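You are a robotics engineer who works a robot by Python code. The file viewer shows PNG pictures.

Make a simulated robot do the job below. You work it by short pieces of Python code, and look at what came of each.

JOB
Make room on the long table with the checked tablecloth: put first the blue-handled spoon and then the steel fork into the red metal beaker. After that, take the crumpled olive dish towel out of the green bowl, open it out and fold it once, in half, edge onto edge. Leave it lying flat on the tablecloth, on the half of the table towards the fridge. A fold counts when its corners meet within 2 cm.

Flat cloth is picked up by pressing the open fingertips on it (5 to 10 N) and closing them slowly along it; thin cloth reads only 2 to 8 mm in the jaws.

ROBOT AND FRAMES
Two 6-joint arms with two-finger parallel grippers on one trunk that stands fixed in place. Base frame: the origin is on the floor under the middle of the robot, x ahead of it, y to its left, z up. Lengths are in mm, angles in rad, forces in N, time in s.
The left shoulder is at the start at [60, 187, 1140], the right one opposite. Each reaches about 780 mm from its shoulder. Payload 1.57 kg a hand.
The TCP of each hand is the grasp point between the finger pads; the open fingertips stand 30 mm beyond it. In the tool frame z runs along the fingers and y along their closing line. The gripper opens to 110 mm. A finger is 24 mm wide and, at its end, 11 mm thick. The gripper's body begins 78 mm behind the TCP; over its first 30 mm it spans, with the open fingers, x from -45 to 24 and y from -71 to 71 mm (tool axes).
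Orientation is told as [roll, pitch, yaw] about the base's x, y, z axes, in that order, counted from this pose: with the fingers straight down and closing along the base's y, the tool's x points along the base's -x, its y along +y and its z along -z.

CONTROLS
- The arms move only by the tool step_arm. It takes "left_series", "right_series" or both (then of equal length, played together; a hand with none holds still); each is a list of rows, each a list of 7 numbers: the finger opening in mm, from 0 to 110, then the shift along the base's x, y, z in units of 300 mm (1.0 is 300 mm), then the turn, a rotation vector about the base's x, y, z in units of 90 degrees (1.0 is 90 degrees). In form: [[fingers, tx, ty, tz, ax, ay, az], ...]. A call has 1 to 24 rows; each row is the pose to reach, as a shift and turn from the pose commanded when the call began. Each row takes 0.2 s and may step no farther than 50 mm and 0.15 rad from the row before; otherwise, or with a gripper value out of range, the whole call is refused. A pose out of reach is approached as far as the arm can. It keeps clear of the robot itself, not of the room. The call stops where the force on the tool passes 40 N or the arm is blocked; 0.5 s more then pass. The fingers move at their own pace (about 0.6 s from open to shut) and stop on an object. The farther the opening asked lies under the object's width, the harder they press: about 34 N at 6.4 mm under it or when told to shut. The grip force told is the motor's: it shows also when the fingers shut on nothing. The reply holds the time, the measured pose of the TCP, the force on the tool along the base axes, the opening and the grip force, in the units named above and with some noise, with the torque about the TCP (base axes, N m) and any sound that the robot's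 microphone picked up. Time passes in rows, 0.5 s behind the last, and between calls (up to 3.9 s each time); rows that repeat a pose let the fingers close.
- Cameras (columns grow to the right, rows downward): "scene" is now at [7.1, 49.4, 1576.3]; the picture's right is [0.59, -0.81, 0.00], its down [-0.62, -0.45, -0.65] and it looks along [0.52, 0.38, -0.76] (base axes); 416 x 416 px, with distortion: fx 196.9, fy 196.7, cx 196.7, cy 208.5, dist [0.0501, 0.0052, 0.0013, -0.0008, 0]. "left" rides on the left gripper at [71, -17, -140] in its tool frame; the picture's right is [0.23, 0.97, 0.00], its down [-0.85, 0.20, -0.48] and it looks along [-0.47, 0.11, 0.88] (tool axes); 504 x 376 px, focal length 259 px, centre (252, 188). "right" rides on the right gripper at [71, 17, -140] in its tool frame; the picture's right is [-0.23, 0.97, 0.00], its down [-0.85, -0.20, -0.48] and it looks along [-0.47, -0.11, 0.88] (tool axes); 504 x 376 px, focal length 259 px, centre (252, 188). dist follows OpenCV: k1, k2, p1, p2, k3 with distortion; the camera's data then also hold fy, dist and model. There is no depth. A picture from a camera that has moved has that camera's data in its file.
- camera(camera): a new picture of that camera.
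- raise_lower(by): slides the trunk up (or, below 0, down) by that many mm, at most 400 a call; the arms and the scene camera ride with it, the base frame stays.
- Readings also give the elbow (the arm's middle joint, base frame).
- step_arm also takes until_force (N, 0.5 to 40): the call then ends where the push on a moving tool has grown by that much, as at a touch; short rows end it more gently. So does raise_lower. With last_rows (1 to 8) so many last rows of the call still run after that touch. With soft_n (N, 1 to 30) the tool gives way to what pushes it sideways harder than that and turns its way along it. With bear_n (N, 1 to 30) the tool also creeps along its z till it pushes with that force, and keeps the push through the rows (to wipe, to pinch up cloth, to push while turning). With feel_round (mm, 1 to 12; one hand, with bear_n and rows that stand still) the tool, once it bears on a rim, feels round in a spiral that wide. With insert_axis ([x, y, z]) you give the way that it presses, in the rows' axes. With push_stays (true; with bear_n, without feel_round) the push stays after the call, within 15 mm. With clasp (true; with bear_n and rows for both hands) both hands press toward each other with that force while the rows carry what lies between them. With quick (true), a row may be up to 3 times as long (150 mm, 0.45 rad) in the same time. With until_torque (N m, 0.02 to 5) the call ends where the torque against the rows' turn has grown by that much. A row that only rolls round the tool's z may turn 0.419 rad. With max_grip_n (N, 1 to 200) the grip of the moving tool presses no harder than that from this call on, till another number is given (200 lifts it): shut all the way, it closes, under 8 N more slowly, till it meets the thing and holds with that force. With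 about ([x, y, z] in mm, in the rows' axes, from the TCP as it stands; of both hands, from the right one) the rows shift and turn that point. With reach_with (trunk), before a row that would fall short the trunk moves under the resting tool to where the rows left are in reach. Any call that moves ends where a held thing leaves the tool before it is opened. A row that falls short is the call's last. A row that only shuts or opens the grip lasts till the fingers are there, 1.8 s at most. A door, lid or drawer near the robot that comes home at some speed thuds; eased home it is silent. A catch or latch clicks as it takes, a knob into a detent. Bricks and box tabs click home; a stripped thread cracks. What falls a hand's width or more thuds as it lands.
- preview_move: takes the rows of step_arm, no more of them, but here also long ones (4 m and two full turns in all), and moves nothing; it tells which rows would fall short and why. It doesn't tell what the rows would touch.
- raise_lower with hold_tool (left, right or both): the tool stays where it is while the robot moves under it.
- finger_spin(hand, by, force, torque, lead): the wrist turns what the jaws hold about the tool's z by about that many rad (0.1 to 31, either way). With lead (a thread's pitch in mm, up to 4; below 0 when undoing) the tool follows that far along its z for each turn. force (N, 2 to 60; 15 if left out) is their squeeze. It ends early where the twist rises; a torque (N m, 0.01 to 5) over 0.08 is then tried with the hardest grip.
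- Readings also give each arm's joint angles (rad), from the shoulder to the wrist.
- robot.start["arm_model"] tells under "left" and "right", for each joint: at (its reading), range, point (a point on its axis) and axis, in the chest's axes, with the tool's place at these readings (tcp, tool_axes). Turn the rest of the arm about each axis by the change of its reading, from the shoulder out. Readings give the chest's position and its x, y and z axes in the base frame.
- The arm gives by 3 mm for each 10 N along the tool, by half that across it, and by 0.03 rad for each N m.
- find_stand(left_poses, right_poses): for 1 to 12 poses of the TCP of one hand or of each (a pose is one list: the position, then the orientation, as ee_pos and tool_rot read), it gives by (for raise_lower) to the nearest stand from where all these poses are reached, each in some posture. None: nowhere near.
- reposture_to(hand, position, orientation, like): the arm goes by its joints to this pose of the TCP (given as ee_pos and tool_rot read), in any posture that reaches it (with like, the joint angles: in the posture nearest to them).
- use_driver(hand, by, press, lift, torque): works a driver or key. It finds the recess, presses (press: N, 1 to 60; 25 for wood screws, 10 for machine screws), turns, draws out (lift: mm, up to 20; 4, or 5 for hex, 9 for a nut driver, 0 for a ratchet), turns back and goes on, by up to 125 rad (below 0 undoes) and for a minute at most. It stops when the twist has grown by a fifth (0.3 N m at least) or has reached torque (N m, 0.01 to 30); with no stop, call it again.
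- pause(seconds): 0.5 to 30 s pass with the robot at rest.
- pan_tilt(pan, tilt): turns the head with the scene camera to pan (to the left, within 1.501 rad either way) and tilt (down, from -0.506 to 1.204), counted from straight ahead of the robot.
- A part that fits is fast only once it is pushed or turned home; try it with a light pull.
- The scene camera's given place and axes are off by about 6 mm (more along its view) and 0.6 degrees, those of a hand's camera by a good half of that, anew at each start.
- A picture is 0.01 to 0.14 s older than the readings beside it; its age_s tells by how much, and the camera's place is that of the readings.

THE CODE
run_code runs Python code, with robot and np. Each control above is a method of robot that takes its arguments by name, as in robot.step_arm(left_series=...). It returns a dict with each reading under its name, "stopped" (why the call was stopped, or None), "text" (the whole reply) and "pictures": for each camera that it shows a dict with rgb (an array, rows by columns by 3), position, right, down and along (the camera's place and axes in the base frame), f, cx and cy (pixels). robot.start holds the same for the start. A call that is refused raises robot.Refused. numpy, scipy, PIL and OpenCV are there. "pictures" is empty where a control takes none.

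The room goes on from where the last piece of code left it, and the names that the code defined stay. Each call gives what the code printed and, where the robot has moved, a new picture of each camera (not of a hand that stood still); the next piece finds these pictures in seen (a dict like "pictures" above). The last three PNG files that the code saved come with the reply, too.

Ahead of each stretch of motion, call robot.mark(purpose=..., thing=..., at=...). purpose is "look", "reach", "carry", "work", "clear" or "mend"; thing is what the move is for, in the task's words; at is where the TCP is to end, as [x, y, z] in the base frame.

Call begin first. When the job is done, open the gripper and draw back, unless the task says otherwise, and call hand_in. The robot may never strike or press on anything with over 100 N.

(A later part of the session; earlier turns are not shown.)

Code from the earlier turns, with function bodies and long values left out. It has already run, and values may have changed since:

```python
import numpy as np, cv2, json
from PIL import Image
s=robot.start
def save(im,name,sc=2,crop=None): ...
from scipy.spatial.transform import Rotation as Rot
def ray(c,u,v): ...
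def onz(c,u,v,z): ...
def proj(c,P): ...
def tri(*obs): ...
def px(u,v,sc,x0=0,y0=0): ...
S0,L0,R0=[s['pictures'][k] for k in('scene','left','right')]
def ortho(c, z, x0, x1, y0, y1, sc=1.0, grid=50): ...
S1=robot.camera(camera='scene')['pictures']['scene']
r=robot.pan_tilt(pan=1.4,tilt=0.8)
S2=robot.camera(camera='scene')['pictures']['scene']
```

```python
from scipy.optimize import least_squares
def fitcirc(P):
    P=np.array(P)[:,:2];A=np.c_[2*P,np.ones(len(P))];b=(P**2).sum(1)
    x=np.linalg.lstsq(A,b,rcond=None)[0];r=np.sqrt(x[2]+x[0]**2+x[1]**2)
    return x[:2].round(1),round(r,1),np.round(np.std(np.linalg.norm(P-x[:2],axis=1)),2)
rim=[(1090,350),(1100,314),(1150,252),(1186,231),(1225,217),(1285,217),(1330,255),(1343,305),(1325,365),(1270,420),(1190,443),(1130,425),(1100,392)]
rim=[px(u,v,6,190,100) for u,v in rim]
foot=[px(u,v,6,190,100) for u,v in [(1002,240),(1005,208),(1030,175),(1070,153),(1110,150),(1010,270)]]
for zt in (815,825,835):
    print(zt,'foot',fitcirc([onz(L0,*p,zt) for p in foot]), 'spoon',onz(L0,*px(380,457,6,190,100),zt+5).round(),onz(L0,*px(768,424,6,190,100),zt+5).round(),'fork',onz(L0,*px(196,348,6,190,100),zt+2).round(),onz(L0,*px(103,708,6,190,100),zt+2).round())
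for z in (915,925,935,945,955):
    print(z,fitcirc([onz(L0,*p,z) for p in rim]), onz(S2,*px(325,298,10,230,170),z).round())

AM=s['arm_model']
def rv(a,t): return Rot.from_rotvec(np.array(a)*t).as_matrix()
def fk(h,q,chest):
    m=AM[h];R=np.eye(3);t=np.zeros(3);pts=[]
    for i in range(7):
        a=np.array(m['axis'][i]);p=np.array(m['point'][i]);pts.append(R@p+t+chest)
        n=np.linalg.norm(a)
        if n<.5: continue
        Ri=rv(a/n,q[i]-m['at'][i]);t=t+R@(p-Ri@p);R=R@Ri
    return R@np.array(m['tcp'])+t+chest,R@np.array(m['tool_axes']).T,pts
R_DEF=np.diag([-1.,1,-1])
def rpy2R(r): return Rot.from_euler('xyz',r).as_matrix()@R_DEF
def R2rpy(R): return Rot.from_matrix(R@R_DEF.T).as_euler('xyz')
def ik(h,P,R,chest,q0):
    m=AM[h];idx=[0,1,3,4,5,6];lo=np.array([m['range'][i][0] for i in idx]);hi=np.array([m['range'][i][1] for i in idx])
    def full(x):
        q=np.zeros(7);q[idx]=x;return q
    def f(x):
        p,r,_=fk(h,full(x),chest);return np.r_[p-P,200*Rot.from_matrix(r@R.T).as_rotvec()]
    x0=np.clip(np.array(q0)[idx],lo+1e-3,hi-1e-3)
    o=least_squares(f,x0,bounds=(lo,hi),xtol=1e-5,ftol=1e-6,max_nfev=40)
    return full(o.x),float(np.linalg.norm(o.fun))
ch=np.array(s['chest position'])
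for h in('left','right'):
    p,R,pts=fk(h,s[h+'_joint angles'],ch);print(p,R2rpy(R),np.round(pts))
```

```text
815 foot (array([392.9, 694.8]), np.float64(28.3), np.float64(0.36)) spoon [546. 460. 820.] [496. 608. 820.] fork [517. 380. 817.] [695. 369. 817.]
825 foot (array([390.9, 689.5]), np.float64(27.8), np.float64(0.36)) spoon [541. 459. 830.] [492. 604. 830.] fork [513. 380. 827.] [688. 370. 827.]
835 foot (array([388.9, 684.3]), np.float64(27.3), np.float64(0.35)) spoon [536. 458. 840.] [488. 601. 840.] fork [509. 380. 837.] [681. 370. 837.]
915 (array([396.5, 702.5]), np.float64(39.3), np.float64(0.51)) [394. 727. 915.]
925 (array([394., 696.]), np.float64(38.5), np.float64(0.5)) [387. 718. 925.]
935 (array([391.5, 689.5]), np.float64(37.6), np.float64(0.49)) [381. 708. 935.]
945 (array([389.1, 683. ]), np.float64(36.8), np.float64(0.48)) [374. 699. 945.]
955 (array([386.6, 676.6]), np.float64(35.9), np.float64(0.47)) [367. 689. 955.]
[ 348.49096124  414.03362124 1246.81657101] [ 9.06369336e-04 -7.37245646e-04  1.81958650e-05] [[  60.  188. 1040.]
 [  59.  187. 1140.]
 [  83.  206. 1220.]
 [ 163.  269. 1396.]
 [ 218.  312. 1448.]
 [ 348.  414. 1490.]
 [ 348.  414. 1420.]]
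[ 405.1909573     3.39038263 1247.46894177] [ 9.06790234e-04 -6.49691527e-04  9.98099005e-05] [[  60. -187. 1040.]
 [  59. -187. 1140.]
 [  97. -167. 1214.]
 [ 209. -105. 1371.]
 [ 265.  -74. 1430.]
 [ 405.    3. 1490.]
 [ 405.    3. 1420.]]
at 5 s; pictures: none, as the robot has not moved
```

```python
from scipy.spatial.transform import Slerp
from scipy.interpolate import PchipInterpolator
ST={'r':r}
def Rz(a): return rv([0,0,1],np.radians(a))
def Ry(a): return rv([0,1,0],np.radians(a))
def Rx(a): return rv([1,0,0],np.radians(a))
def tool(az,tilt,roll=0):
    # fingers lean by tilt from straight down toward azimuth az; roll 0: camera on the under side
    return Rz(az)@Ry(-tilt)@Rz(roll)@R_DEF
def cur(h):
    r=ST['r'];return np.array(r[h+'_ee_pos'],float),rpy2R(r[h+'_tool_rot']),float(r[h+'_finger_gap'])
GAP={'left':110.,'right':110.}
def dense(h,wps,start=None,N=400):
    # wps: list of (P,R,gap); smooth curve through them
    p0,R0_,g0=start if start is not None else (*cur(h)[:2],GAP[h])
    Ps=[p0];Rs=[R0_];Gs=[g0]
    for P,R,g in wps:
        Ps.append(Ps[-1] if P is None else np.array(P,float));Rs.append(Rs[-1] if R is None else R);Gs.append(Gs[-1] if g is None else g)
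    d=[max(np.linalg.norm(Ps[i+1]-Ps[i])/50,Rot.from_matrix(Rs[i+1]@Rs[i].T).magnitude()/.15,.3) for i in range(len(Ps)-1)]
    u=np.r_[0,np.cumsum(d)];u/=u[-1]
    return u,np.array(Ps),Rs,np.array(Gs)
def sample(D,t):
    u,Ps,Rs,Gs=D;t=np.clip(t,0,1)
    P=PchipInterpolator(u,Ps)(t) if len(u)>2 else Ps[0]+np.outer(t,Ps[1]-Ps[0])
    R=Slerp(u,Rot.from_matrix(np.array(Rs)))(t).as_matrix();G=np.interp(t,u,Gs)
    return P,R,G
def ease(n,ein=True,eout=True):
    w=np.ones(n)
    for k,f in enumerate((.35,.7)):
        if n>2*k+2:
            if ein:w[k]=min(w[k],f)
            if eout:w[-1-k]=min(w[-1-k],f)
    return np.r_[0,np.cumsum(w)]/w.sum()
def plan(spec,vmax=45,wmax=.14,n=None,starts={},ein=True,eout=True):
    Ds={h:dense(h,w,starts.get(h)) for h,w in spec.items()}
    for k in ([n] if n else range(1,120)):
        t=ease(k,ein,eout);out={h:sample(D,t) for h,D in Ds.items()};ok=True
        for P,R,G in out.values():
            if np.linalg.norm(np.diff(P,axis=0),axis=1).max()>vmax or Rot.from_matrix(R[1:]@R[:-1].transpose(0,2,1)).magnitude().max()>wmax: ok=False
        if ok or n: return out
def torows(P,R,G,i0,i1):
    return [[float(np.clip(G[i],0,110)),*map(float,(P[i]-P[i0])/300),*map(float,Rot.from_matrix(R[i]@R[i0].T).as_rotvec()/(np.pi/2))] for i in range(i0+1,i1+1)]
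def brief(r,hs=('left','right')):
    print('t',r['time'],'stopped:',r['stopped'])
    for h in hs: print(' ',h,r[h+'_ee_pos'],r[h+'_tool_rot'],'F',r[h+'_wrist_force'],'gap',r[h+'_finger_gap'],'grip',r[h+'_finger_force'],'q',r[h+'_joint angles'])
    ex=[l for l in r['text'].split('\n') if not l.startswith(('time','left_','right_','trunk travel','chest axes','head pan'))]
    print('  ',' | '.join(ex))
def run(pl,hold=0,**kw):
    n=len(next(iter(pl.values()))[0])-1
    pl={h:tuple(np.concatenate([a]+[a[-1:]]*hold) for a in v) for h,v in pl.items()};n+=hold
    k=int(np.ceil(n/24));cuts=np.linspace(0,n,k+1).round().astype(int)
    for i0,i1 in zip(cuts[:-1],cuts[1:]):
        r=robot.step_arm(**{h+'_series':torows(*v,i0,i1) for h,v in pl.items()},**kw);ST['r']=r
        for h,v in pl.items(): GAP[h]=float(v[2][i1])
        if r['stopped']: break
    brief(r,list(pl));return r
def check(pl,chest=None,q0={},every=1,show=True):
    res={}
    chest=np.array(ST['r']['chest position']) if chest is None else np.array(chest,float)
    for h,(P,R,G) in pl.items():
        q=np.array(q0.get(h,ST['r'][h+'_joint angles']))
        for i in range(len(P)):
            q,e=ik(h,P[i],R[i],chest,q)
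            if show and (i%every==0 or i==len(P)-1 or e>3):
                pts=fk(h,q,chest)[2];print(h,i,P[i].round(),q[[0,1,3,4,5,6]].round(2),'err %.1f'%e,'elb',pts[3].round(),'wr',pts[5].round())
        res[h]=q
    return res
def preview(pl):
    n=min(24,len(next(iter(pl.values()))[0])-1)
    print(robot.preview_move(**{h+'_series':torows(*v,0,n) for h,v in pl.items()})['text'])
ZT=825
Rs_=tool(100,25,180);Gs_=np.array([535,477,ZT+5.]);Ps_=Gs_-30*Rs_[:,2]
pl=plan({'left':[(Ps_+[0,0,90],Rs_,40),(Ps_,None,None)]});q=check(pl,every=4)
BK=np.array([391,690,ZT+110.])
Rr=tool(15,65,0);Pr=BK+[0,0,155]-30*Rr[:,2]
pl2=plan({'left':[(Ps_+[-10,0,70],None,None),(Pr,Rr,None),(Pr-[0,0,120],None,None)]},starts={'left':(Ps_,Rs_,0)});q=check(pl2,q0=q,every=2)
Rf=tool(-3,25,0);Pf=np.array([533,379,ZT+5.])-30*Rf[:,2]
pl3=plan({'left':[(Pr+[-40,-20,-40],None,None),(Pf+[0,0,90],Rf,None),(Pf,None,None)]},starts={'left':(Pr-[0,0,120],Rr,0)});q=check(pl3,q0=q,every=2)
Rr2=tool(100,65,180);Pr2=BK+[0,0,175]-30*Rr2[:,2]
pl4=plan({'left':[(Pf+[-10,0,70],None,None),(Pr2,Rr2,None),(Pr2-[0,0,120],None,None)]},starts={'left':(Pf,Rf,0)});q=check(pl4,q0=q,every=2)
```

```text
left 0 [ 350.  417. 1245.] [ 0.67  0.38  0.95  0.    1.82 -0.67] err 0.0 elb [ 166.  271. 1394.] wr [ 351.  417. 1488.]
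left 4 [ 435.  438. 1190.] [ 0.52  0.87  0.28 -0.14  2.01 -0.96] err 0.2 elb [ 267.  307. 1299.] wr [ 455.  414. 1431.]
left 5 [ 458.  444. 1167.] [ 0.48  0.94  0.25 -0.18  1.95 -1.06] err 4.2 elb [ 281.  304. 1281.] wr [ 477.  407. 1405.]
left 6 [ 478.  449. 1140.] [ 0.45  1.    0.25 -0.22  1.88 -1.16] err 6.6 elb [ 292.  301. 1265.] wr [ 497.  401. 1376.]
left 7 [ 496.  454. 1112.] [ 0.43  1.07  0.25 -0.26  1.81 -1.25] err 7.4 elb [ 302.  298. 1249.] wr [ 515.  395. 1345.]
left 8 [ 510.  458. 1082.] [ 0.41  1.13  0.25 -0.3   1.74 -1.35] err 6.6 elb [ 310.  295. 1232.] wr [ 531.  390. 1313.]
left 9 [ 522.  461. 1050.] [ 0.39  1.2   0.25 -0.33  1.67 -1.44] err 4.5 elb [ 317.  292. 1214.] wr [ 544.  384. 1279.]
left 12 [537. 465. 947.] [ 0.34  1.19  0.71 -0.46  1.2  -1.58] err 0.0 elb [ 321.  280. 1216.] wr [ 555.  363. 1167.]
left 15 [537. 465. 857.] [ 0.34  1.38  0.66 -0.49  1.08 -1.51] err 0.0 elb [ 330.  283. 1161.] wr [ 555.  363. 1077.]
left 0 [537. 465. 857.] [ 0.34  1.38  0.66 -0.49  1.08 -1.51] err 0.0 elb [ 330.  283. 1161.] wr [ 555.  363. 1077.]
left 2 [532. 465. 900.] [ 0.34  1.24  0.79 -0.49  1.09 -1.52] err 0.0 elb [ 324.  282. 1201.] wr [ 550.  363. 1120.]
left 4 [520. 466. 945.] [ 0.39  1.05  0.98 -0.42  1.03 -1.49] err 0.0 elb [ 304.  287. 1253.] wr [ 527.  378. 1171.]
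left 6 [504. 479. 976.] [ 0.48  0.89  1.15 -0.27  0.92 -1.49] err 0.0 elb [ 275.  300. 1294.] wr [ 486.  411. 1209.]
left 8 [ 484.  500. 1004.] [ 0.6   0.77  1.27 -0.09  0.83 -1.56] err 0.0 elb [ 243.  314. 1321.] wr [ 440.  450. 1237.]
left 10 [ 462.  528. 1028.] [ 0.75  0.7   1.33  0.13  0.8  -1.67] err 0.0 elb [ 213.  329. 1337.] wr [ 390.  493. 1257.]
left 12 [ 440.  560. 1049.] [ 0.89  0.67  1.34  0.37  0.81 -1.8 ] err 0.0 elb [ 187.  346. 1344.] wr [ 339.  534. 1269.]
left 14 [ 419.  593. 1067.] [ 1.03  0.68  1.31  0.58  0.85 -1.89] err 0.0 elb [ 164.  363. 1342.] wr [ 289.  572. 1271.]
left 16 [ 399.  625. 1081.] [ 1.15  0.71  1.27  0.77  0.91 -1.94] err 0.0 elb [ 145.  380. 1336.] wr [ 243.  604. 1267.]
left 18 [ 383.  652. 1092.] [ 1.25  0.75  1.25  0.95  0.95 -1.95] err 0.0 elb [ 128.  395. 1327.] wr [ 204.  625. 1255.]
left 20 [ 371.  672. 1099.] [ 1.32  0.77  1.27  1.13  0.97 -1.96] err 0.0 elb [ 115.  404. 1321.] wr [ 175.  635. 1237.]
left 22 [ 365.  682. 1102.] [ 1.36  0.78  1.36  1.34  0.96 -2.  ] err 0.0 elb [ 107.  406. 1321.] wr [ 156.  631. 1215.]
left 24 [ 365.  683. 1076.] [ 1.36  0.82  1.43  1.48  0.95 -2.12] err 0.0 elb [ 107.  414. 1311.] wr [ 152.  626. 1179.]
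left 26 [365. 683. 998.] [ 1.36  0.99  1.43  1.61  0.94 -2.33] err 0.0 elb [ 113.  440. 1268.] wr [ 152.  626. 1101.]
left 27 [365. 683. 983.] [ 1.36  1.03  1.42  1.63  0.94 -2.36] err 0.0 elb [ 114.  444. 1258.] wr [ 152.  626. 1085.]
left 0 [365. 683. 983.] [ 1.36  1.03  1.42  1.63  0.94 -2.36] err 0.0 elb [ 114.  444. 1258.] wr [ 152.  626. 1085.]
left 2 [ 344.  678. 1022.] [ 1.41  0.91  1.5   1.56  0.97 -2.31] err 0.0 elb [ 100.  430. 1289.] wr [ 131.  621. 1125.]
left 4 [ 325.  661. 1063.] [ 1.44  0.76  1.6   1.5   0.99 -2.26] err 0.0 elb [  87.  407. 1324.] wr [ 113.  605. 1168.]
left 6 [ 343.  622. 1057.] [ 1.36  0.66  1.71  1.41  0.89 -2.21] err 0.0 elb [ 101.  384. 1346.] wr [ 143.  579. 1188.]
left 8 [ 384.  560. 1044.] [ 1.18  0.55  1.87  1.4   0.72 -2.17] err 0.0 elb [ 127.  352. 1366.] wr [ 200.  529. 1199.]
left 10 [ 435.  491. 1024.] [ 0.93  0.51  1.95  1.38  0.53 -2.05] err 0.0 elb [ 159.  322. 1374.] wr [ 269.  471. 1201.]
left 12 [482. 428. 998.] [ 0.69  0.55  1.91  1.18  0.38 -1.72] err 0.0 elb [ 196.  301. 1367.] wr [ 339.  419. 1194.]
left 14 [514. 388. 968.] [ 0.54  0.66  1.77  0.77  0.37 -1.24] err 0.0 elb [ 231.  290. 1347.] wr [ 395.  388. 1180.]
left 16 [520. 380. 929.] [ 0.5   0.77  1.68  0.64  0.39 -1.11] err 0.0 elb [ 255.  295. 1322.] wr [ 418.  385. 1149.]
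left 18 [520. 380. 870.] [ 0.5   0.92  1.66  0.91  0.29 -1.4 ] err 0.0 elb [ 277.  307. 1286.] wr [ 418.  385. 1090.]
left 19 [520. 380. 857.] [ 0.5   0.96  1.65  0.98  0.27 -1.47] err 0.0 elb [ 281.  309. 1277.] wr [ 418.  385. 1077.]
left 0 [520. 380. 857.] [ 0.5   0.96  1.65  0.98  0.27 -1.47] err 0.0 elb [ 281.  309. 1277.] wr [ 418.  385. 1077.]
left 2 [515. 380. 900.] [ 0.51  0.83  1.7   0.79  0.32 -1.28] err 0.0 elb [ 263.  302. 1308.] wr [ 412.  385. 1120.]
left 4 [504. 383. 949.] [ 0.49  0.71  1.68  0.35  0.45 -0.91] err 0.0 elb [ 245.  286. 1336.] wr [ 419.  379. 1176.]
left 6 [489. 403. 985.] [ 0.47  0.66  1.56  0.02  0.67 -0.75] err 0.0 elb [ 239.  278. 1346.] wr [ 435.  378. 1220.]
left 8 [ 473.  436. 1017.] [ 0.47  0.66  1.42 -0.17  0.88 -0.78] err 0.0 elb [ 238.  279. 1346.] wr [ 448.  387. 1254.]
left 10 [ 456.  479. 1046.] [ 0.49  0.68  1.28 -0.33  1.05 -0.89] err 0.0 elb [ 240.  285. 1341.] wr [ 456.  402. 1277.]
left 12 [ 439.  526. 1071.] [ 0.52  0.72  1.16 -0.48  1.15 -1.04] err 0.0 elb [ 244.  294. 1333.] wr [ 460.  420. 1288.]
left 14 [ 424.  572. 1091.] [ 0.56  0.76  1.08 -0.64  1.18 -1.17] err 0.0 elb [ 247.  304. 1325.] wr [ 460.  437. 1290.]
left 16 [ 411.  613. 1107.] [ 0.59  0.78  1.07 -0.81  1.15 -1.27] err 0.0 elb [ 247.  312. 1319.] wr [ 456.  450. 1281.]
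left 18 [ 401.  645. 1117.] [ 0.61  0.78  1.14 -1.01  1.08 -1.3 ] err 0.0 elb [ 245.  316. 1319.] wr [ 448.  456. 1263.]
left 20 [ 396.  662. 1122.] [ 0.61  0.77  1.27 -1.26  1.01 -1.24] err 0.0 elb [ 242.  315. 1322.] wr [ 438.  452. 1237.]
left 22 [ 396.  663. 1098.] [ 0.6   0.81  1.37 -1.41  0.99 -1.12] err 0.0 elb [ 248.  318. 1314.] wr [ 434.  446. 1200.]
left 24 [ 396.  663. 1019.] [ 0.6   0.97  1.39 -1.53  0.97 -0.9 ] err 0.0 elb [ 268.  332. 1275.] wr [ 434.  446. 1122.]
left 25 [ 396.  663. 1003.] [ 0.6   1.    1.38 -1.55  0.97 -0.86] err 0.0 elb [ 272.  335. 1266.] wr [ 434.  446. 1105.]
at 5 s; pictures: none, as the robot has not moved
```

```python
robot.mark(purpose='look',thing='blue-handled spoon',at=[350,417,1245])
ST['r']=robot.pan_tilt(pan=0.75,tilt=0.95)
Rs_=tool(101,24,180);Gs_=np.array([535,477,ZT+5.]);Ps_=Gs_-30*Rs_[:,2]
pl=plan({'left':[([455,440,1100],tool(101,12,180+45),75),(Ps_+[0,0,70],Rs_,42)]})
# mid orientation: halfway between start and goal
Rm=Slerp([0,1],Rot.from_matrix([cur('left')[1],Rs_]))(.5).as_matrix()
pl=plan({'left':[([450,440,1090],Rm,75),(Ps_+[0,0,70],Rs_,42)]})
check(pl,every=20);preview(pl)
robot.mark(purpose='reach',thing='blue-handled spoon',at=list(Ps_))
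r=run(pl)
L1=robot.camera(camera='left')['pictures']['left'];save(L1,'a.png',2.5)
```

```text
left 0 [ 350.  417. 1245.] [ 0.67  0.38  0.95  0.    1.82 -0.67] err 0.0 elb [ 166.  271. 1394.] wr [ 351.  417. 1488.]
left 13 [537. 465. 927.] [ 0.35  1.24  0.68 -0.45  1.2  -1.57] err 0.0 elb [ 323.  283. 1202.] wr [ 556.  368. 1149.]
every row is in reach
t 10.0 stopped: None
  left [536.2, 461.8, 930.4] [0.002, 0.414, -1.377] F [-0.1, -0.6, -0.3] gap 42.0 grip 0.1 q [0.344, 1.185, 0.0, 0.763, -0.45, 1.161, -1.548]
   left joints allow a turn about the tool's z of: [1.396, -4.538] | chest position: [1.8, 1.5, 1138.3]
at 10 s; pictures: scene, left, a.png
```

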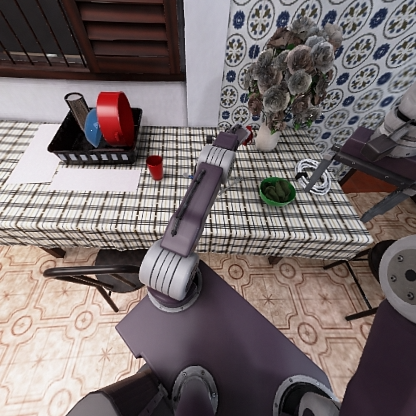

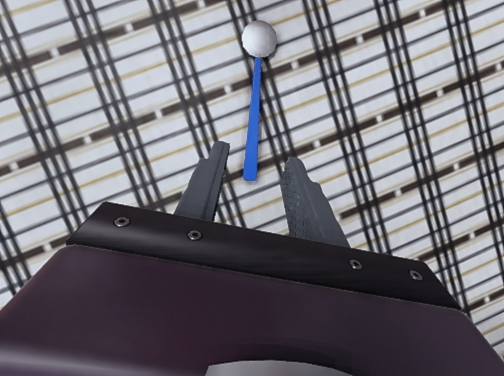

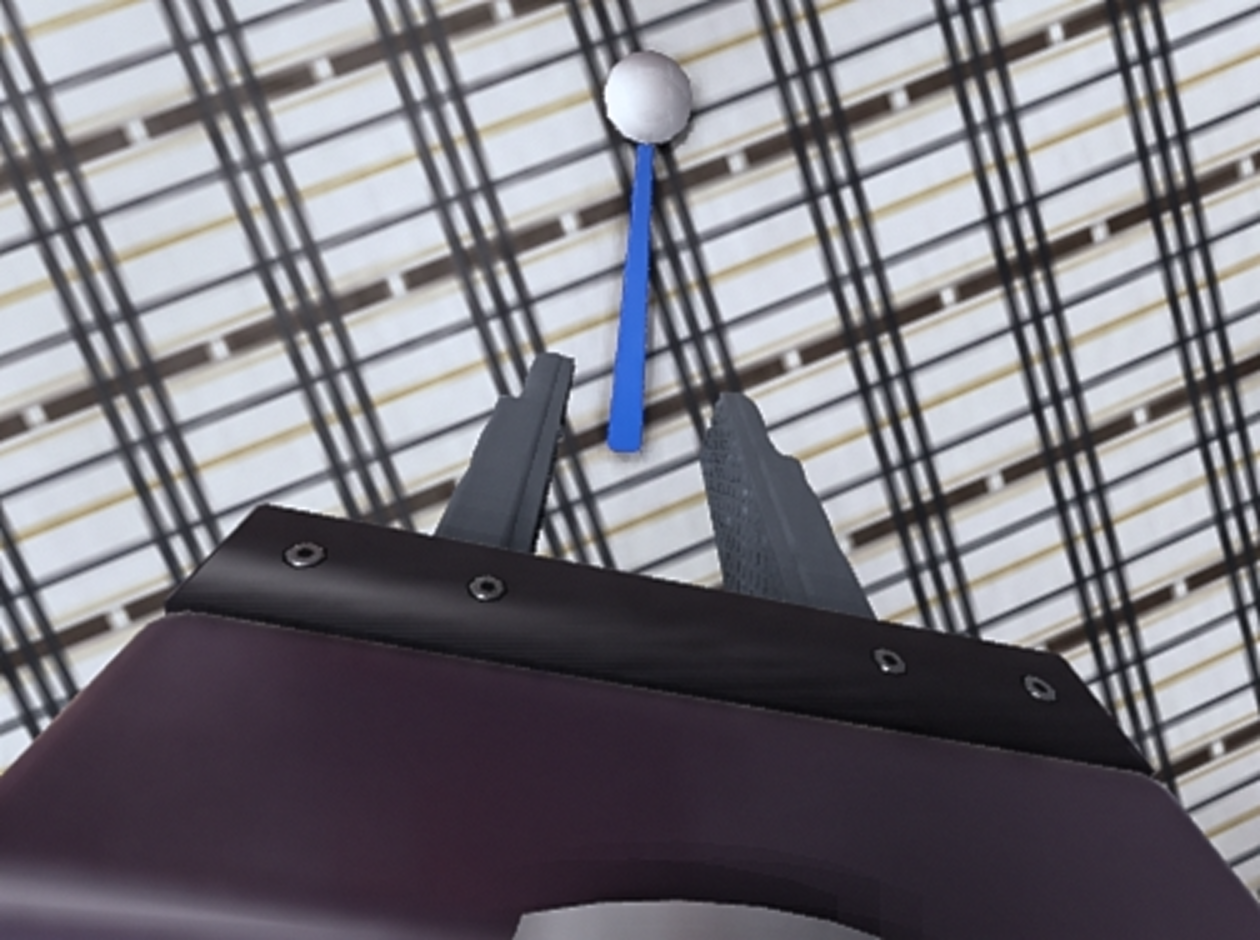

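```python
c=robot.camera(camera='left');print(c['text']);L1=c['pictures']['left']
save(L1,'a.png',6,(190,10,330,200))
print('handle end',tri((L0,*px(380,457,6,190,100)),(L1,*px(624,452,2.5))))
print('neck',tri((L0,*px(683,432,6,190,100)),(L1,*px(646,145,2.5))))
print('tip',tri((L0,*px(768,424,6,190,100)),(L1,*px(650,51,2.5))))
# table height by matching the cloth pattern in top views
def gray(im): 
    g=cv2.cvtColor(im,cv2.COLOR_RGB2GRAY).astype(np.float32);return cv2.GaussianBlur(g,(0,0),1.5)-cv2.GaussianBlur(g,(0,0),10)
for z in (815,820,825,830,835):
    a=gray(ortho(L0,z,400,560,490,590,2,0));b=gray(ortho(L1,z,380,580,470,610,2,0))
    m=cv2.matchTemplate(b,a,cv2.TM_CCOEFF_NORMED);k=np.unravel_index(m.argmax(),m.shape);print(z,m.max().round(2),(np.array(k)-40)/2)
p,R,_=cur('left')
print([proj(L1,p+R@np.array([x,y,30])).round(1)*2.5 for x in (12,-12) for y in(-21,21)])
```

```text
taken
handle end (array([545.3, 459.5, 821.3]), [0.8, 0.8])
neck (array([506.1, 574.9, 822.6]), [0.3, 0.3])
tip (array([493.9, 605.8, 826.1]), [0.1, 0.1])
815 0.88 [2.5 0. ]
820 0.93 [0. 0.]
825 0.95 [-2.5  0. ]
830 0.91 [-5.  0.]
835 0.84 [-7.5  0.5]
[array([[565.25, 350.25]]), array([[712.  , 382.75]]), array([[550.5 , 427.75]]), array([[689.25, 456.5 ]])]
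at 10 s; pictures: a.png
```

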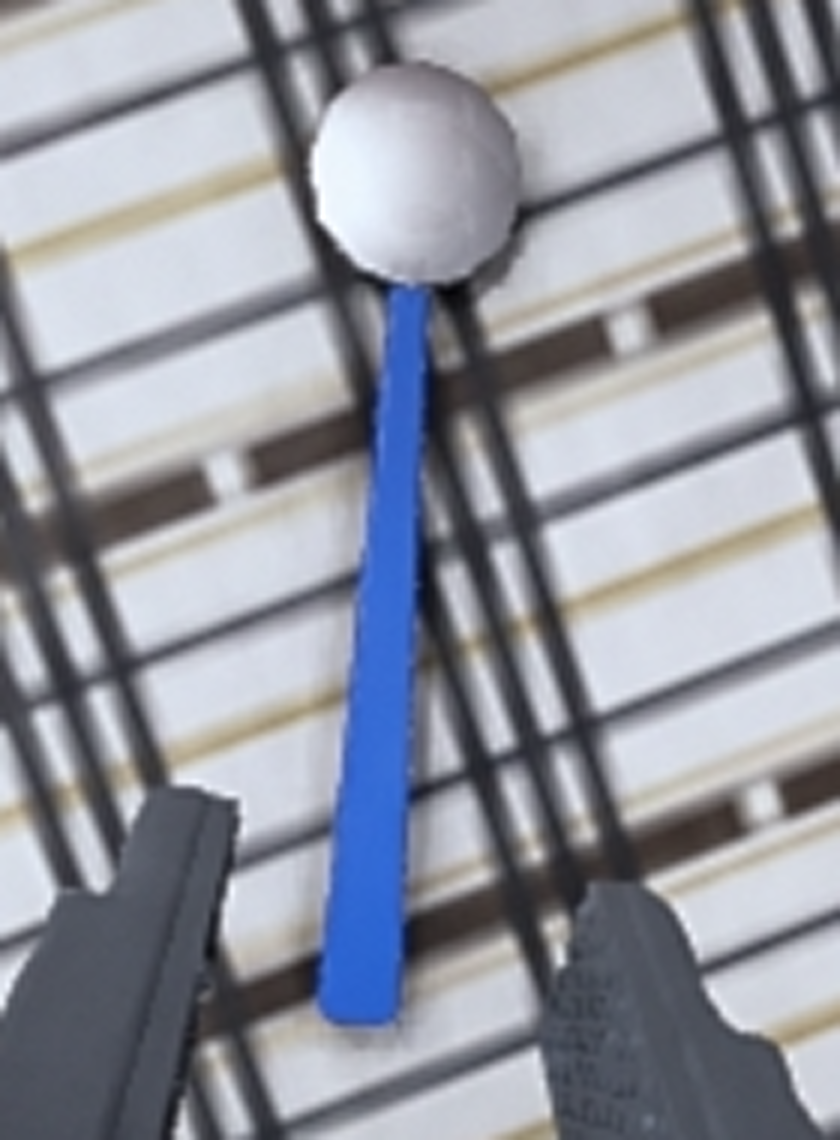

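```python
ZT=822
dsp=np.array([-.33,.944,0])
Gs_=np.array([543,460,ZT+5.])+26*dsp
Rs_=tool(104,24,180);Ps_=Gs_-30*Rs_[:,2];print(Ps_)
pl=plan({'left':[(Ps_+[0,0,8],Rs_,34)]},vmax=25)
preview(pl)
r=run(pl)
def touch(h,d,step=1.5,n=12,F=3,back=1.0,g=None):
    d=np.array(d,float);d/=np.linalg.norm(d);g=GAP[h] if g is None else g
    rows=[[g,*(d*step*(i+1)/300),0,0,0] for i in range(n)]
    r=robot.step_arm(**{h+'_series':[list(map(float,x)) for x in rows]},until_force=F);ST['r']=r;brief(r,[h]);return r
r=touch('left',[0,0,-1],1.5,12,2.5)
```

```text
[537.37195499 472.70435521 854.40636373]
every row is in reach
t 11.8 stopped: None
  left [537.9, 473.2, 860.8] [0.004, 0.419, -1.328] F [2.3, -0.3, 3.1] gap 37.8 grip 0.0 q [0.361, 1.426, 0.0, 0.525, -0.454, 1.171, -1.515]
   left joints allow a turn about the tool's z of: [1.396, -4.538] | chest position: [1.7, 1.1, 1138.4]
t 12.4 stopped: stopped in row 1 (left hand): the force on the tool changed by as much as was asked; the commanded pose now lies on the row's line, as far along as the tool got
  left [537.2, 471.6, 862.8] [0.002, 0.418, -1.329] F [-0.5, -0.1, 1.6] gap 34.3 grip 0.5 q [0.361, 1.422, 0.0, 0.536, -0.456, 1.169, -1.513]
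   left joints allow a turn about the tool's z of: [1.396, -4.538] | chest position: [1.4, 1.2, 1138.3] | stopped in row 1 (left hand): the force on the tool changed by as much as was asked; the commanded pose now lies on the row's line, as far along as the tool got
at 12 s; pictures: scene, left
```

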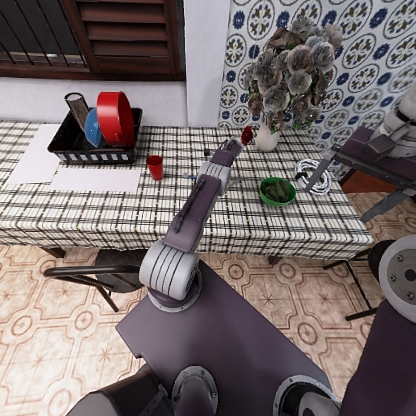

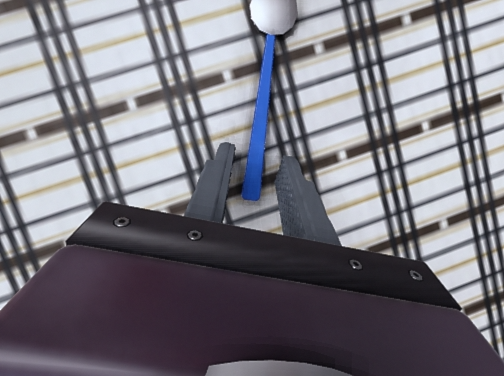

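```python
L2=robot.camera(camera='left')['pictures']['left']
save(L2,'a.png',6,(170,60,350,260))
for z in (818,822,826,830,834):
    a=gray(ortho(L2,z,420,500,480,560,3,0));b=gray(ortho(L1,z,400,520,460,580,3,0))
    m=cv2.matchTemplate(b,a,cv2.TM_CCOEFF_NORMED);k=np.unravel_index(m.argmax(),m.shape)
    a=gray(ortho(L2,z,580,660,480,560,3,0));b=gray(ortho(L1,z,560,680,460,580,3,0))
    m2=cv2.matchTemplate(b,a,cv2.TM_CCOEFF_NORMED);k2=np.unravel_index(m2.argmax(),m2.shape)
    print(z,m.max().round(2),(np.array(k)-60)/3,m2.max().round(2),(np.array(k2)-60)/3)
```

```text
818 0.99 [ 0.66666667 -0.33333333] 0.94 [ 1.66666667 -0.66666667]
822 0.98 [ 1.         -0.33333333] 0.95 [ 1.         -0.66666667]
826 0.96 [ 1.33333333 -0.66666667] 0.95 [ 0.33333333 -1.        ]
830 0.95 [ 1.66666667 -0.66666667] 0.95 [-0.33333333 -1.        ]
834 0.93 [ 2.         -0.66666667] 0.95 [-1. -1.]
at 12 s; pictures: a.png
```

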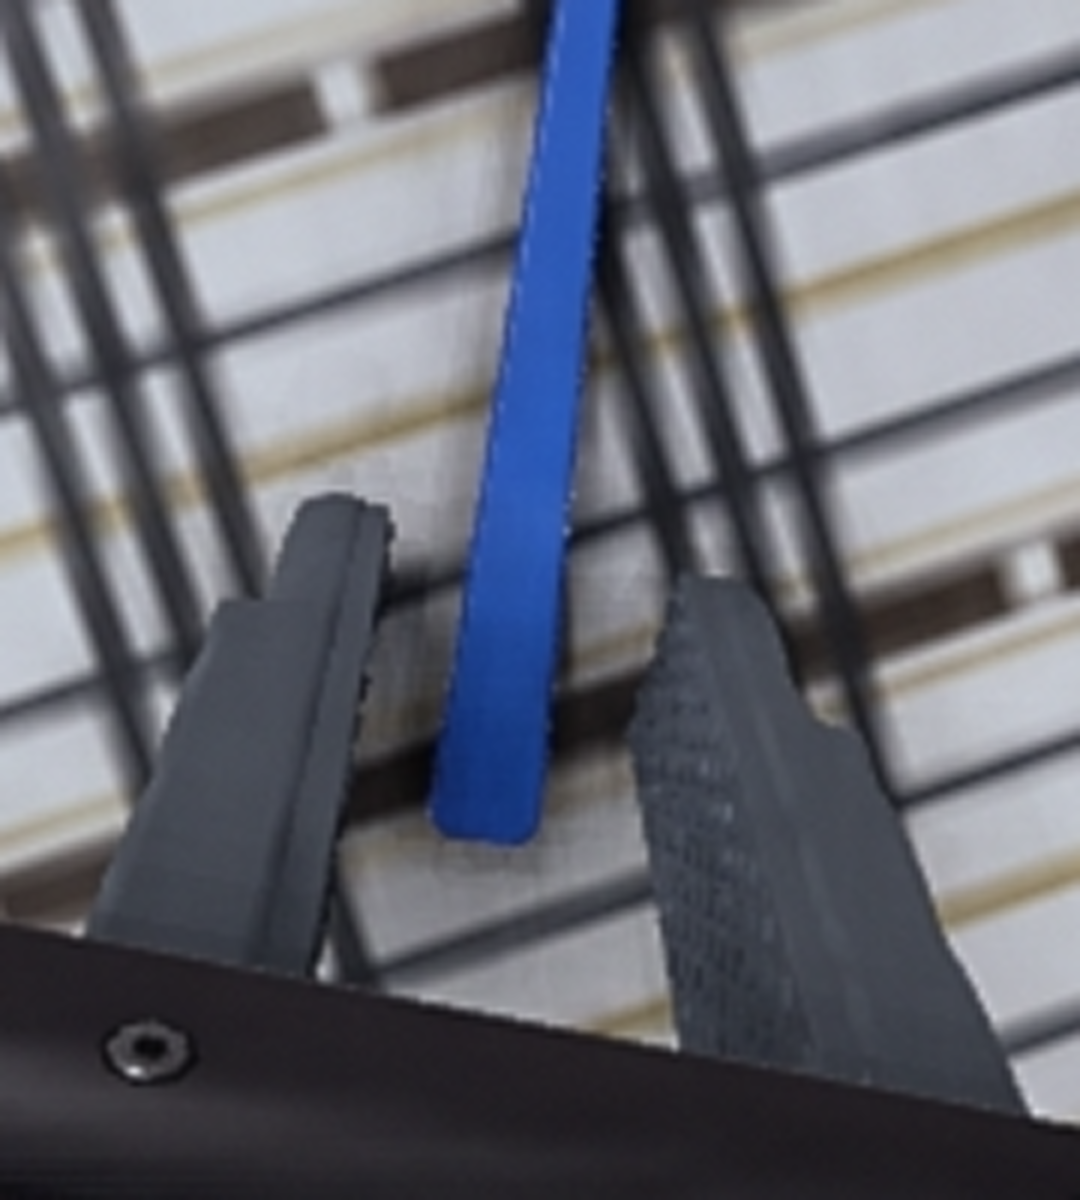

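```python
r=robot.pause(seconds=0.6);ST['r']=r;brief(r)
```

```text
t 13.0 stopped: None
  left [537.2, 471.6, 862.8] [0.002, 0.418, -1.329] F [-0.6, -0.7, 1.1] gap 34.3 grip 0.3 q [0.361, 1.422, 0.0, 0.534, -0.456, 1.169, -1.513]
  right [404.9, 5.6, 1246.5] [-0.002, 0.003, 0.0] F [-0.5, -0.3, 1.1] gap 110.1 grip 0.0 q [-0.508, 0.52, 0.0, 0.689, -0.002, 1.932, 0.506]
   chest position: [1.5, 1.3, 1138.3]
at 13 s; pictures: scene
```

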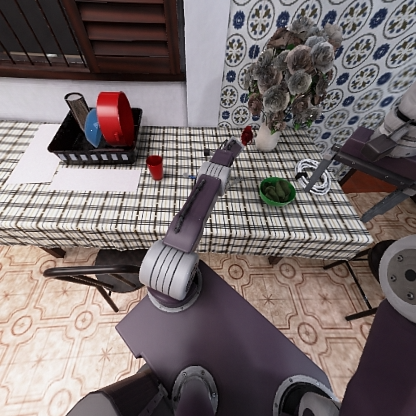

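```python
rows=[[g,0,0,-2/300,0,0,0] for g in (28,20,12,4,0,0)]
r=robot.step_arm(left_series=rows);ST['r']=r;GAP['left']=0;brief(r,['left'])
L3=robot.camera(camera='left')['pictures']['left']
save(L3,'a.png',4,(150,0,400,260))
```

```text
t 14.8 stopped: None
  left [537.0, 474.1, 861.6] [0.002, 0.418, -1.327] F [-1.2, -0.6, 4.9] gap 12.7 grip 34.1 q [0.361, 1.456, 0.0, 0.463, -0.449, 1.206, -1.527]
   left joints allow a turn about the tool's z of: [1.396, -4.538] | chest position: [1.7, 1.5, 1139.4]
at 15 s; pictures: scene, left, a.png
```

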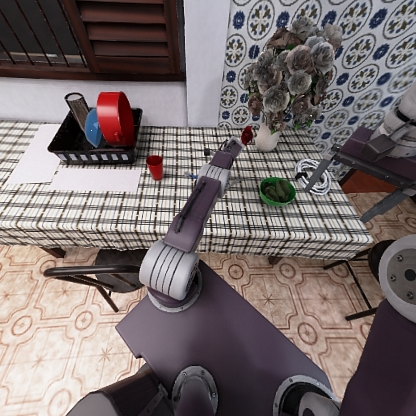

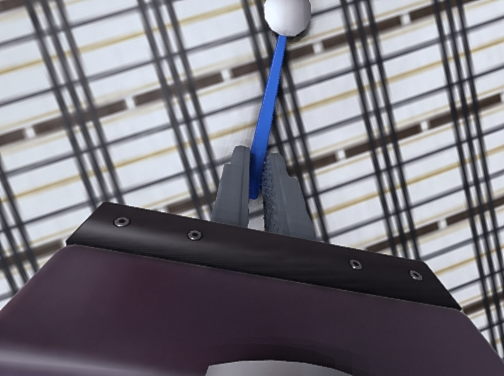

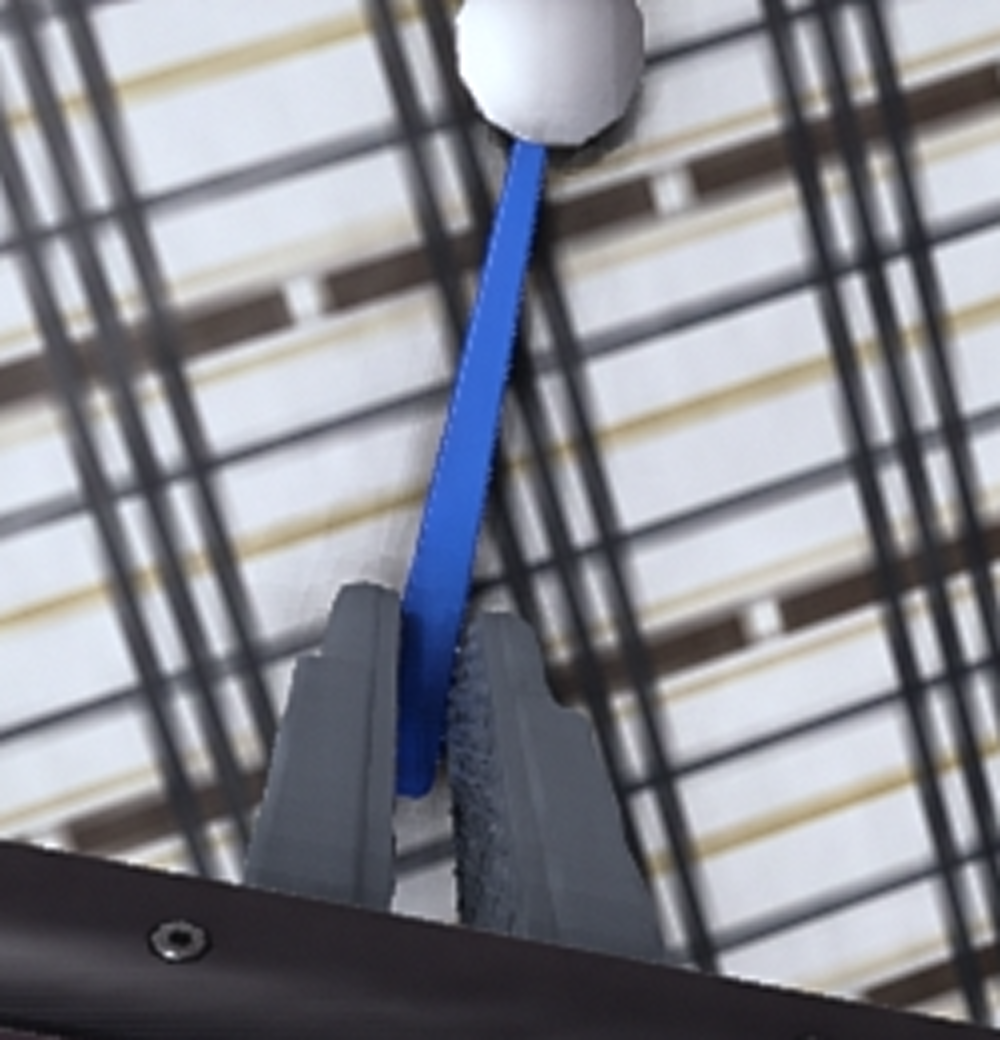

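```python
ZT=829
p,R,_=cur('left')
d104=np.array([np.cos(np.radians(104)),np.sin(np.radians(104)),0])
tipS=R.T@(np.array([540.5,461,ZT+3])+155*d104-p);print('tip in tool',tipS)
BK=np.array([391,690,ZT+110.])
Rr=tool(15,66,0);Pr=BK+[0,0,22]-Rr@tipS
Rm=Slerp([0,1],Rot.from_matrix([R,Rr]))
pl=plan({'left':[(p+[-10,-2,55],Rm(.04).as_matrix(),None),([455,540,1060],Rm(.5).as_matrix(),None),(Pr,Rr,None)]})
check(pl,every=4);print([(P+R_@tipS).round() for P,R_ in zip(*pl['left'][:2])]);preview(pl)
robot.mark(purpose='carry',thing='blue-handled spoon',at=list(Pr-[0,0,122]))
r=run(pl)
S3=robot.camera(camera='scene')['pictures']['scene'];L4=robot.camera(camera='left')['pictures']['left']
save(S3,'a.png',8,(100,100,230,210));save(L4,'b.png',2)
p,R,_=cur('left');print(proj(S3,p+R@tipS),proj(S3,BK))
```

```text
tip in tool [ 1.17249045e+02 -1.98381051e-02  8.44678919e+01]
left 0 [537. 474. 862.] [ 0.36  1.46  0.47 -0.45  1.2  -1.53] err 0.0 elb [ 329.  290. 1139.] wr [ 560.  378. 1084.]
left 4 [510. 479. 967.] [ 0.48  0.94  1.08 -0.25  0.96 -1.45] err 0.0 elb [ 283.  304. 1281.] wr [ 496.  415. 1202.]
left 8 [ 469.  523. 1046.] [ 0.77  0.66  1.34  0.25  0.8  -1.63] err 0.0 elb [ 206.  328. 1345.] wr [ 380.  496. 1270.]
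left 12 [ 425.  580. 1082.] [ 1.07  0.6   1.49  0.87  0.78 -1.95] err 0.0 elb [ 151.  353. 1357.] wr [ 264.  559. 1263.]
left 16 [ 376.  659. 1101.] [ 1.32  0.72  1.46  1.35  0.93 -2.07] err 0.0 elb [ 113.  394. 1334.] wr [ 168.  612. 1218.]
left 18 [ 363.  682. 1102.] [ 1.37  0.77  1.43  1.46  0.97 -2.06] err 0.0 elb [ 104.  406. 1322.] wr [ 148.  625. 1201.]
[array([503., 611., 832.]), array([499., 610., 847.]), array([491., 607., 875.]), array([476., 603., 895.]), array([461., 602., 910.]), array([448., 603., 923.]), array([436., 605., 932.]), array([426., 608., 940.]), array([417., 612., 944.]), array([410., 615., 946.]), array([404., 617., 946.]), array([399., 622., 947.]), array([396., 628., 949.]), array([394., 636., 951.]), array([392., 647., 953.]), array([391., 659., 956.]), array([391., 673., 958.]), array([391., 684., 960.]), array([391., 690., 961.])]
every row is in reach
t 18.9 stopped: None
  left [363.1, 682.5, 1101.0] [-0.004, -1.148, 0.261] F [-0.3, 0.2, -0.7] gap 12.7 grip 33.4 q [1.374, 0.764, 0.0, 1.431, 1.45, 0.969, -2.058]
   left joints allow a turn about the tool's z of: [0.873, -5.061] | chest position: [1.9, 1.0, 1139.6]
[[154.68436679 157.89339154]] [[155.37585147 161.30324035]]
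at 19 s; pictures: scene, left, a.png, b.png
```

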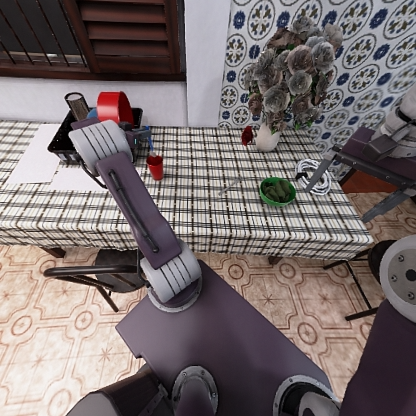

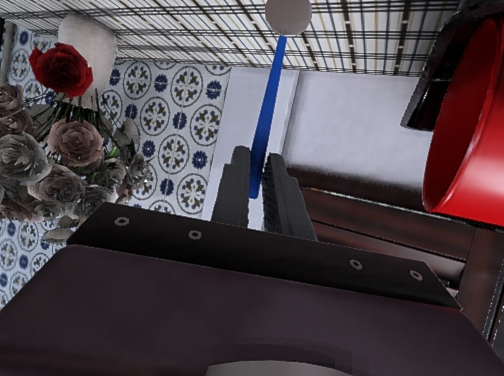

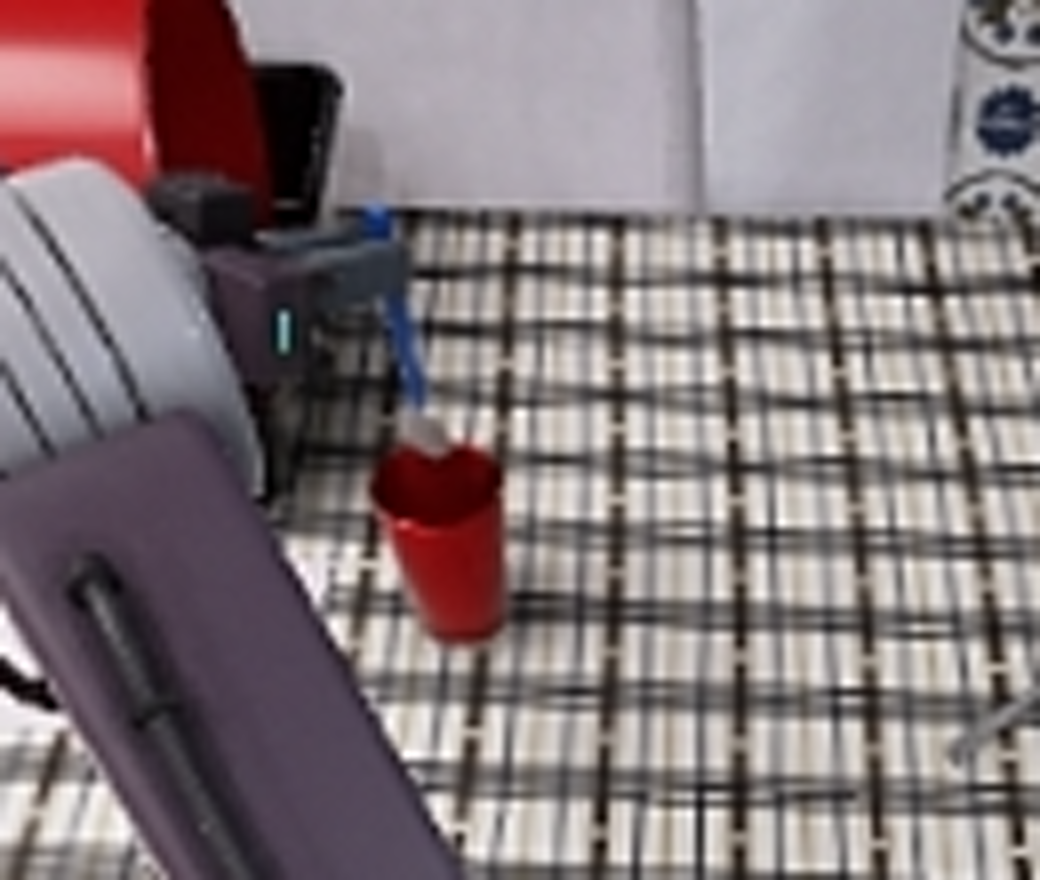

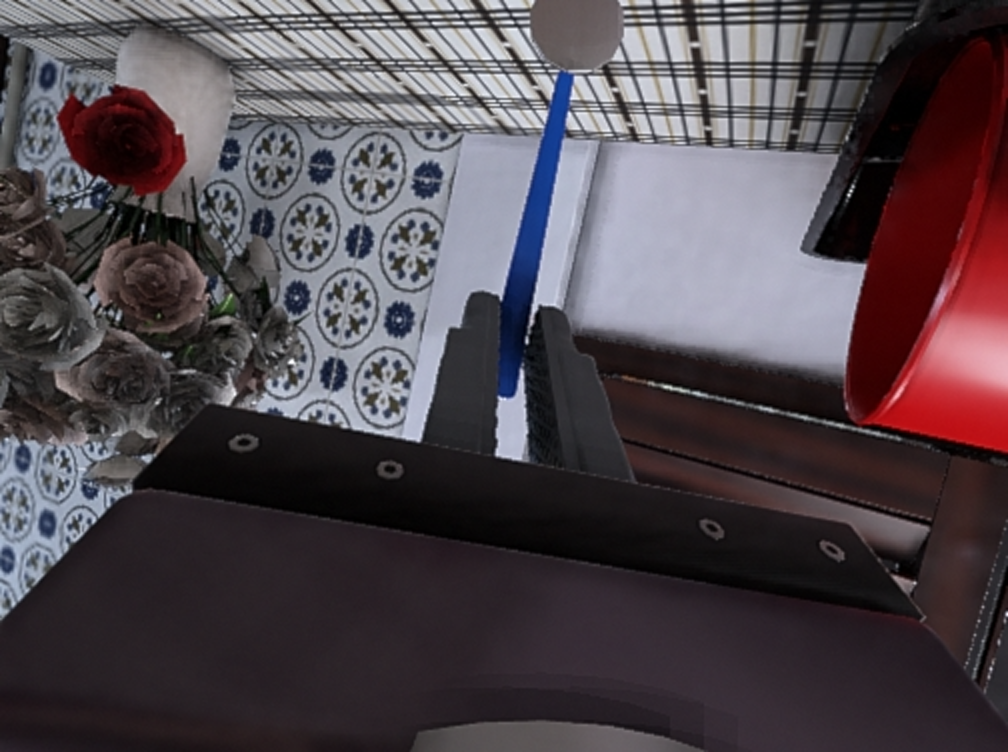

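```python
p,R,_=cur('left')
r=run(plan({'left':[(p-[0,0,121],None,None)]},vmax=25))
S3=robot.camera(camera='scene')['pictures']['scene'];L5=robot.camera(camera='left')['pictures']['left']
save(S3,'a.png',8,(100,100,230,210));save(L5,'b.png',2)
```

```text
t 20.6 stopped: None
  left [361.7, 683.1, 980.3] [0.002, -1.147, 0.257] F [0.0, -1.3, -1.1] gap 12.7 grip 33.6 q [1.374, 1.035, 0.0, 1.433, 1.639, 0.963, -2.393]
   left joints allow a turn about the tool's z of: [0.524, -5.411] | chest position: [1.9, 1.3, 1139.6]
at 21 s; pictures: scene, left, a.png, b.png
```

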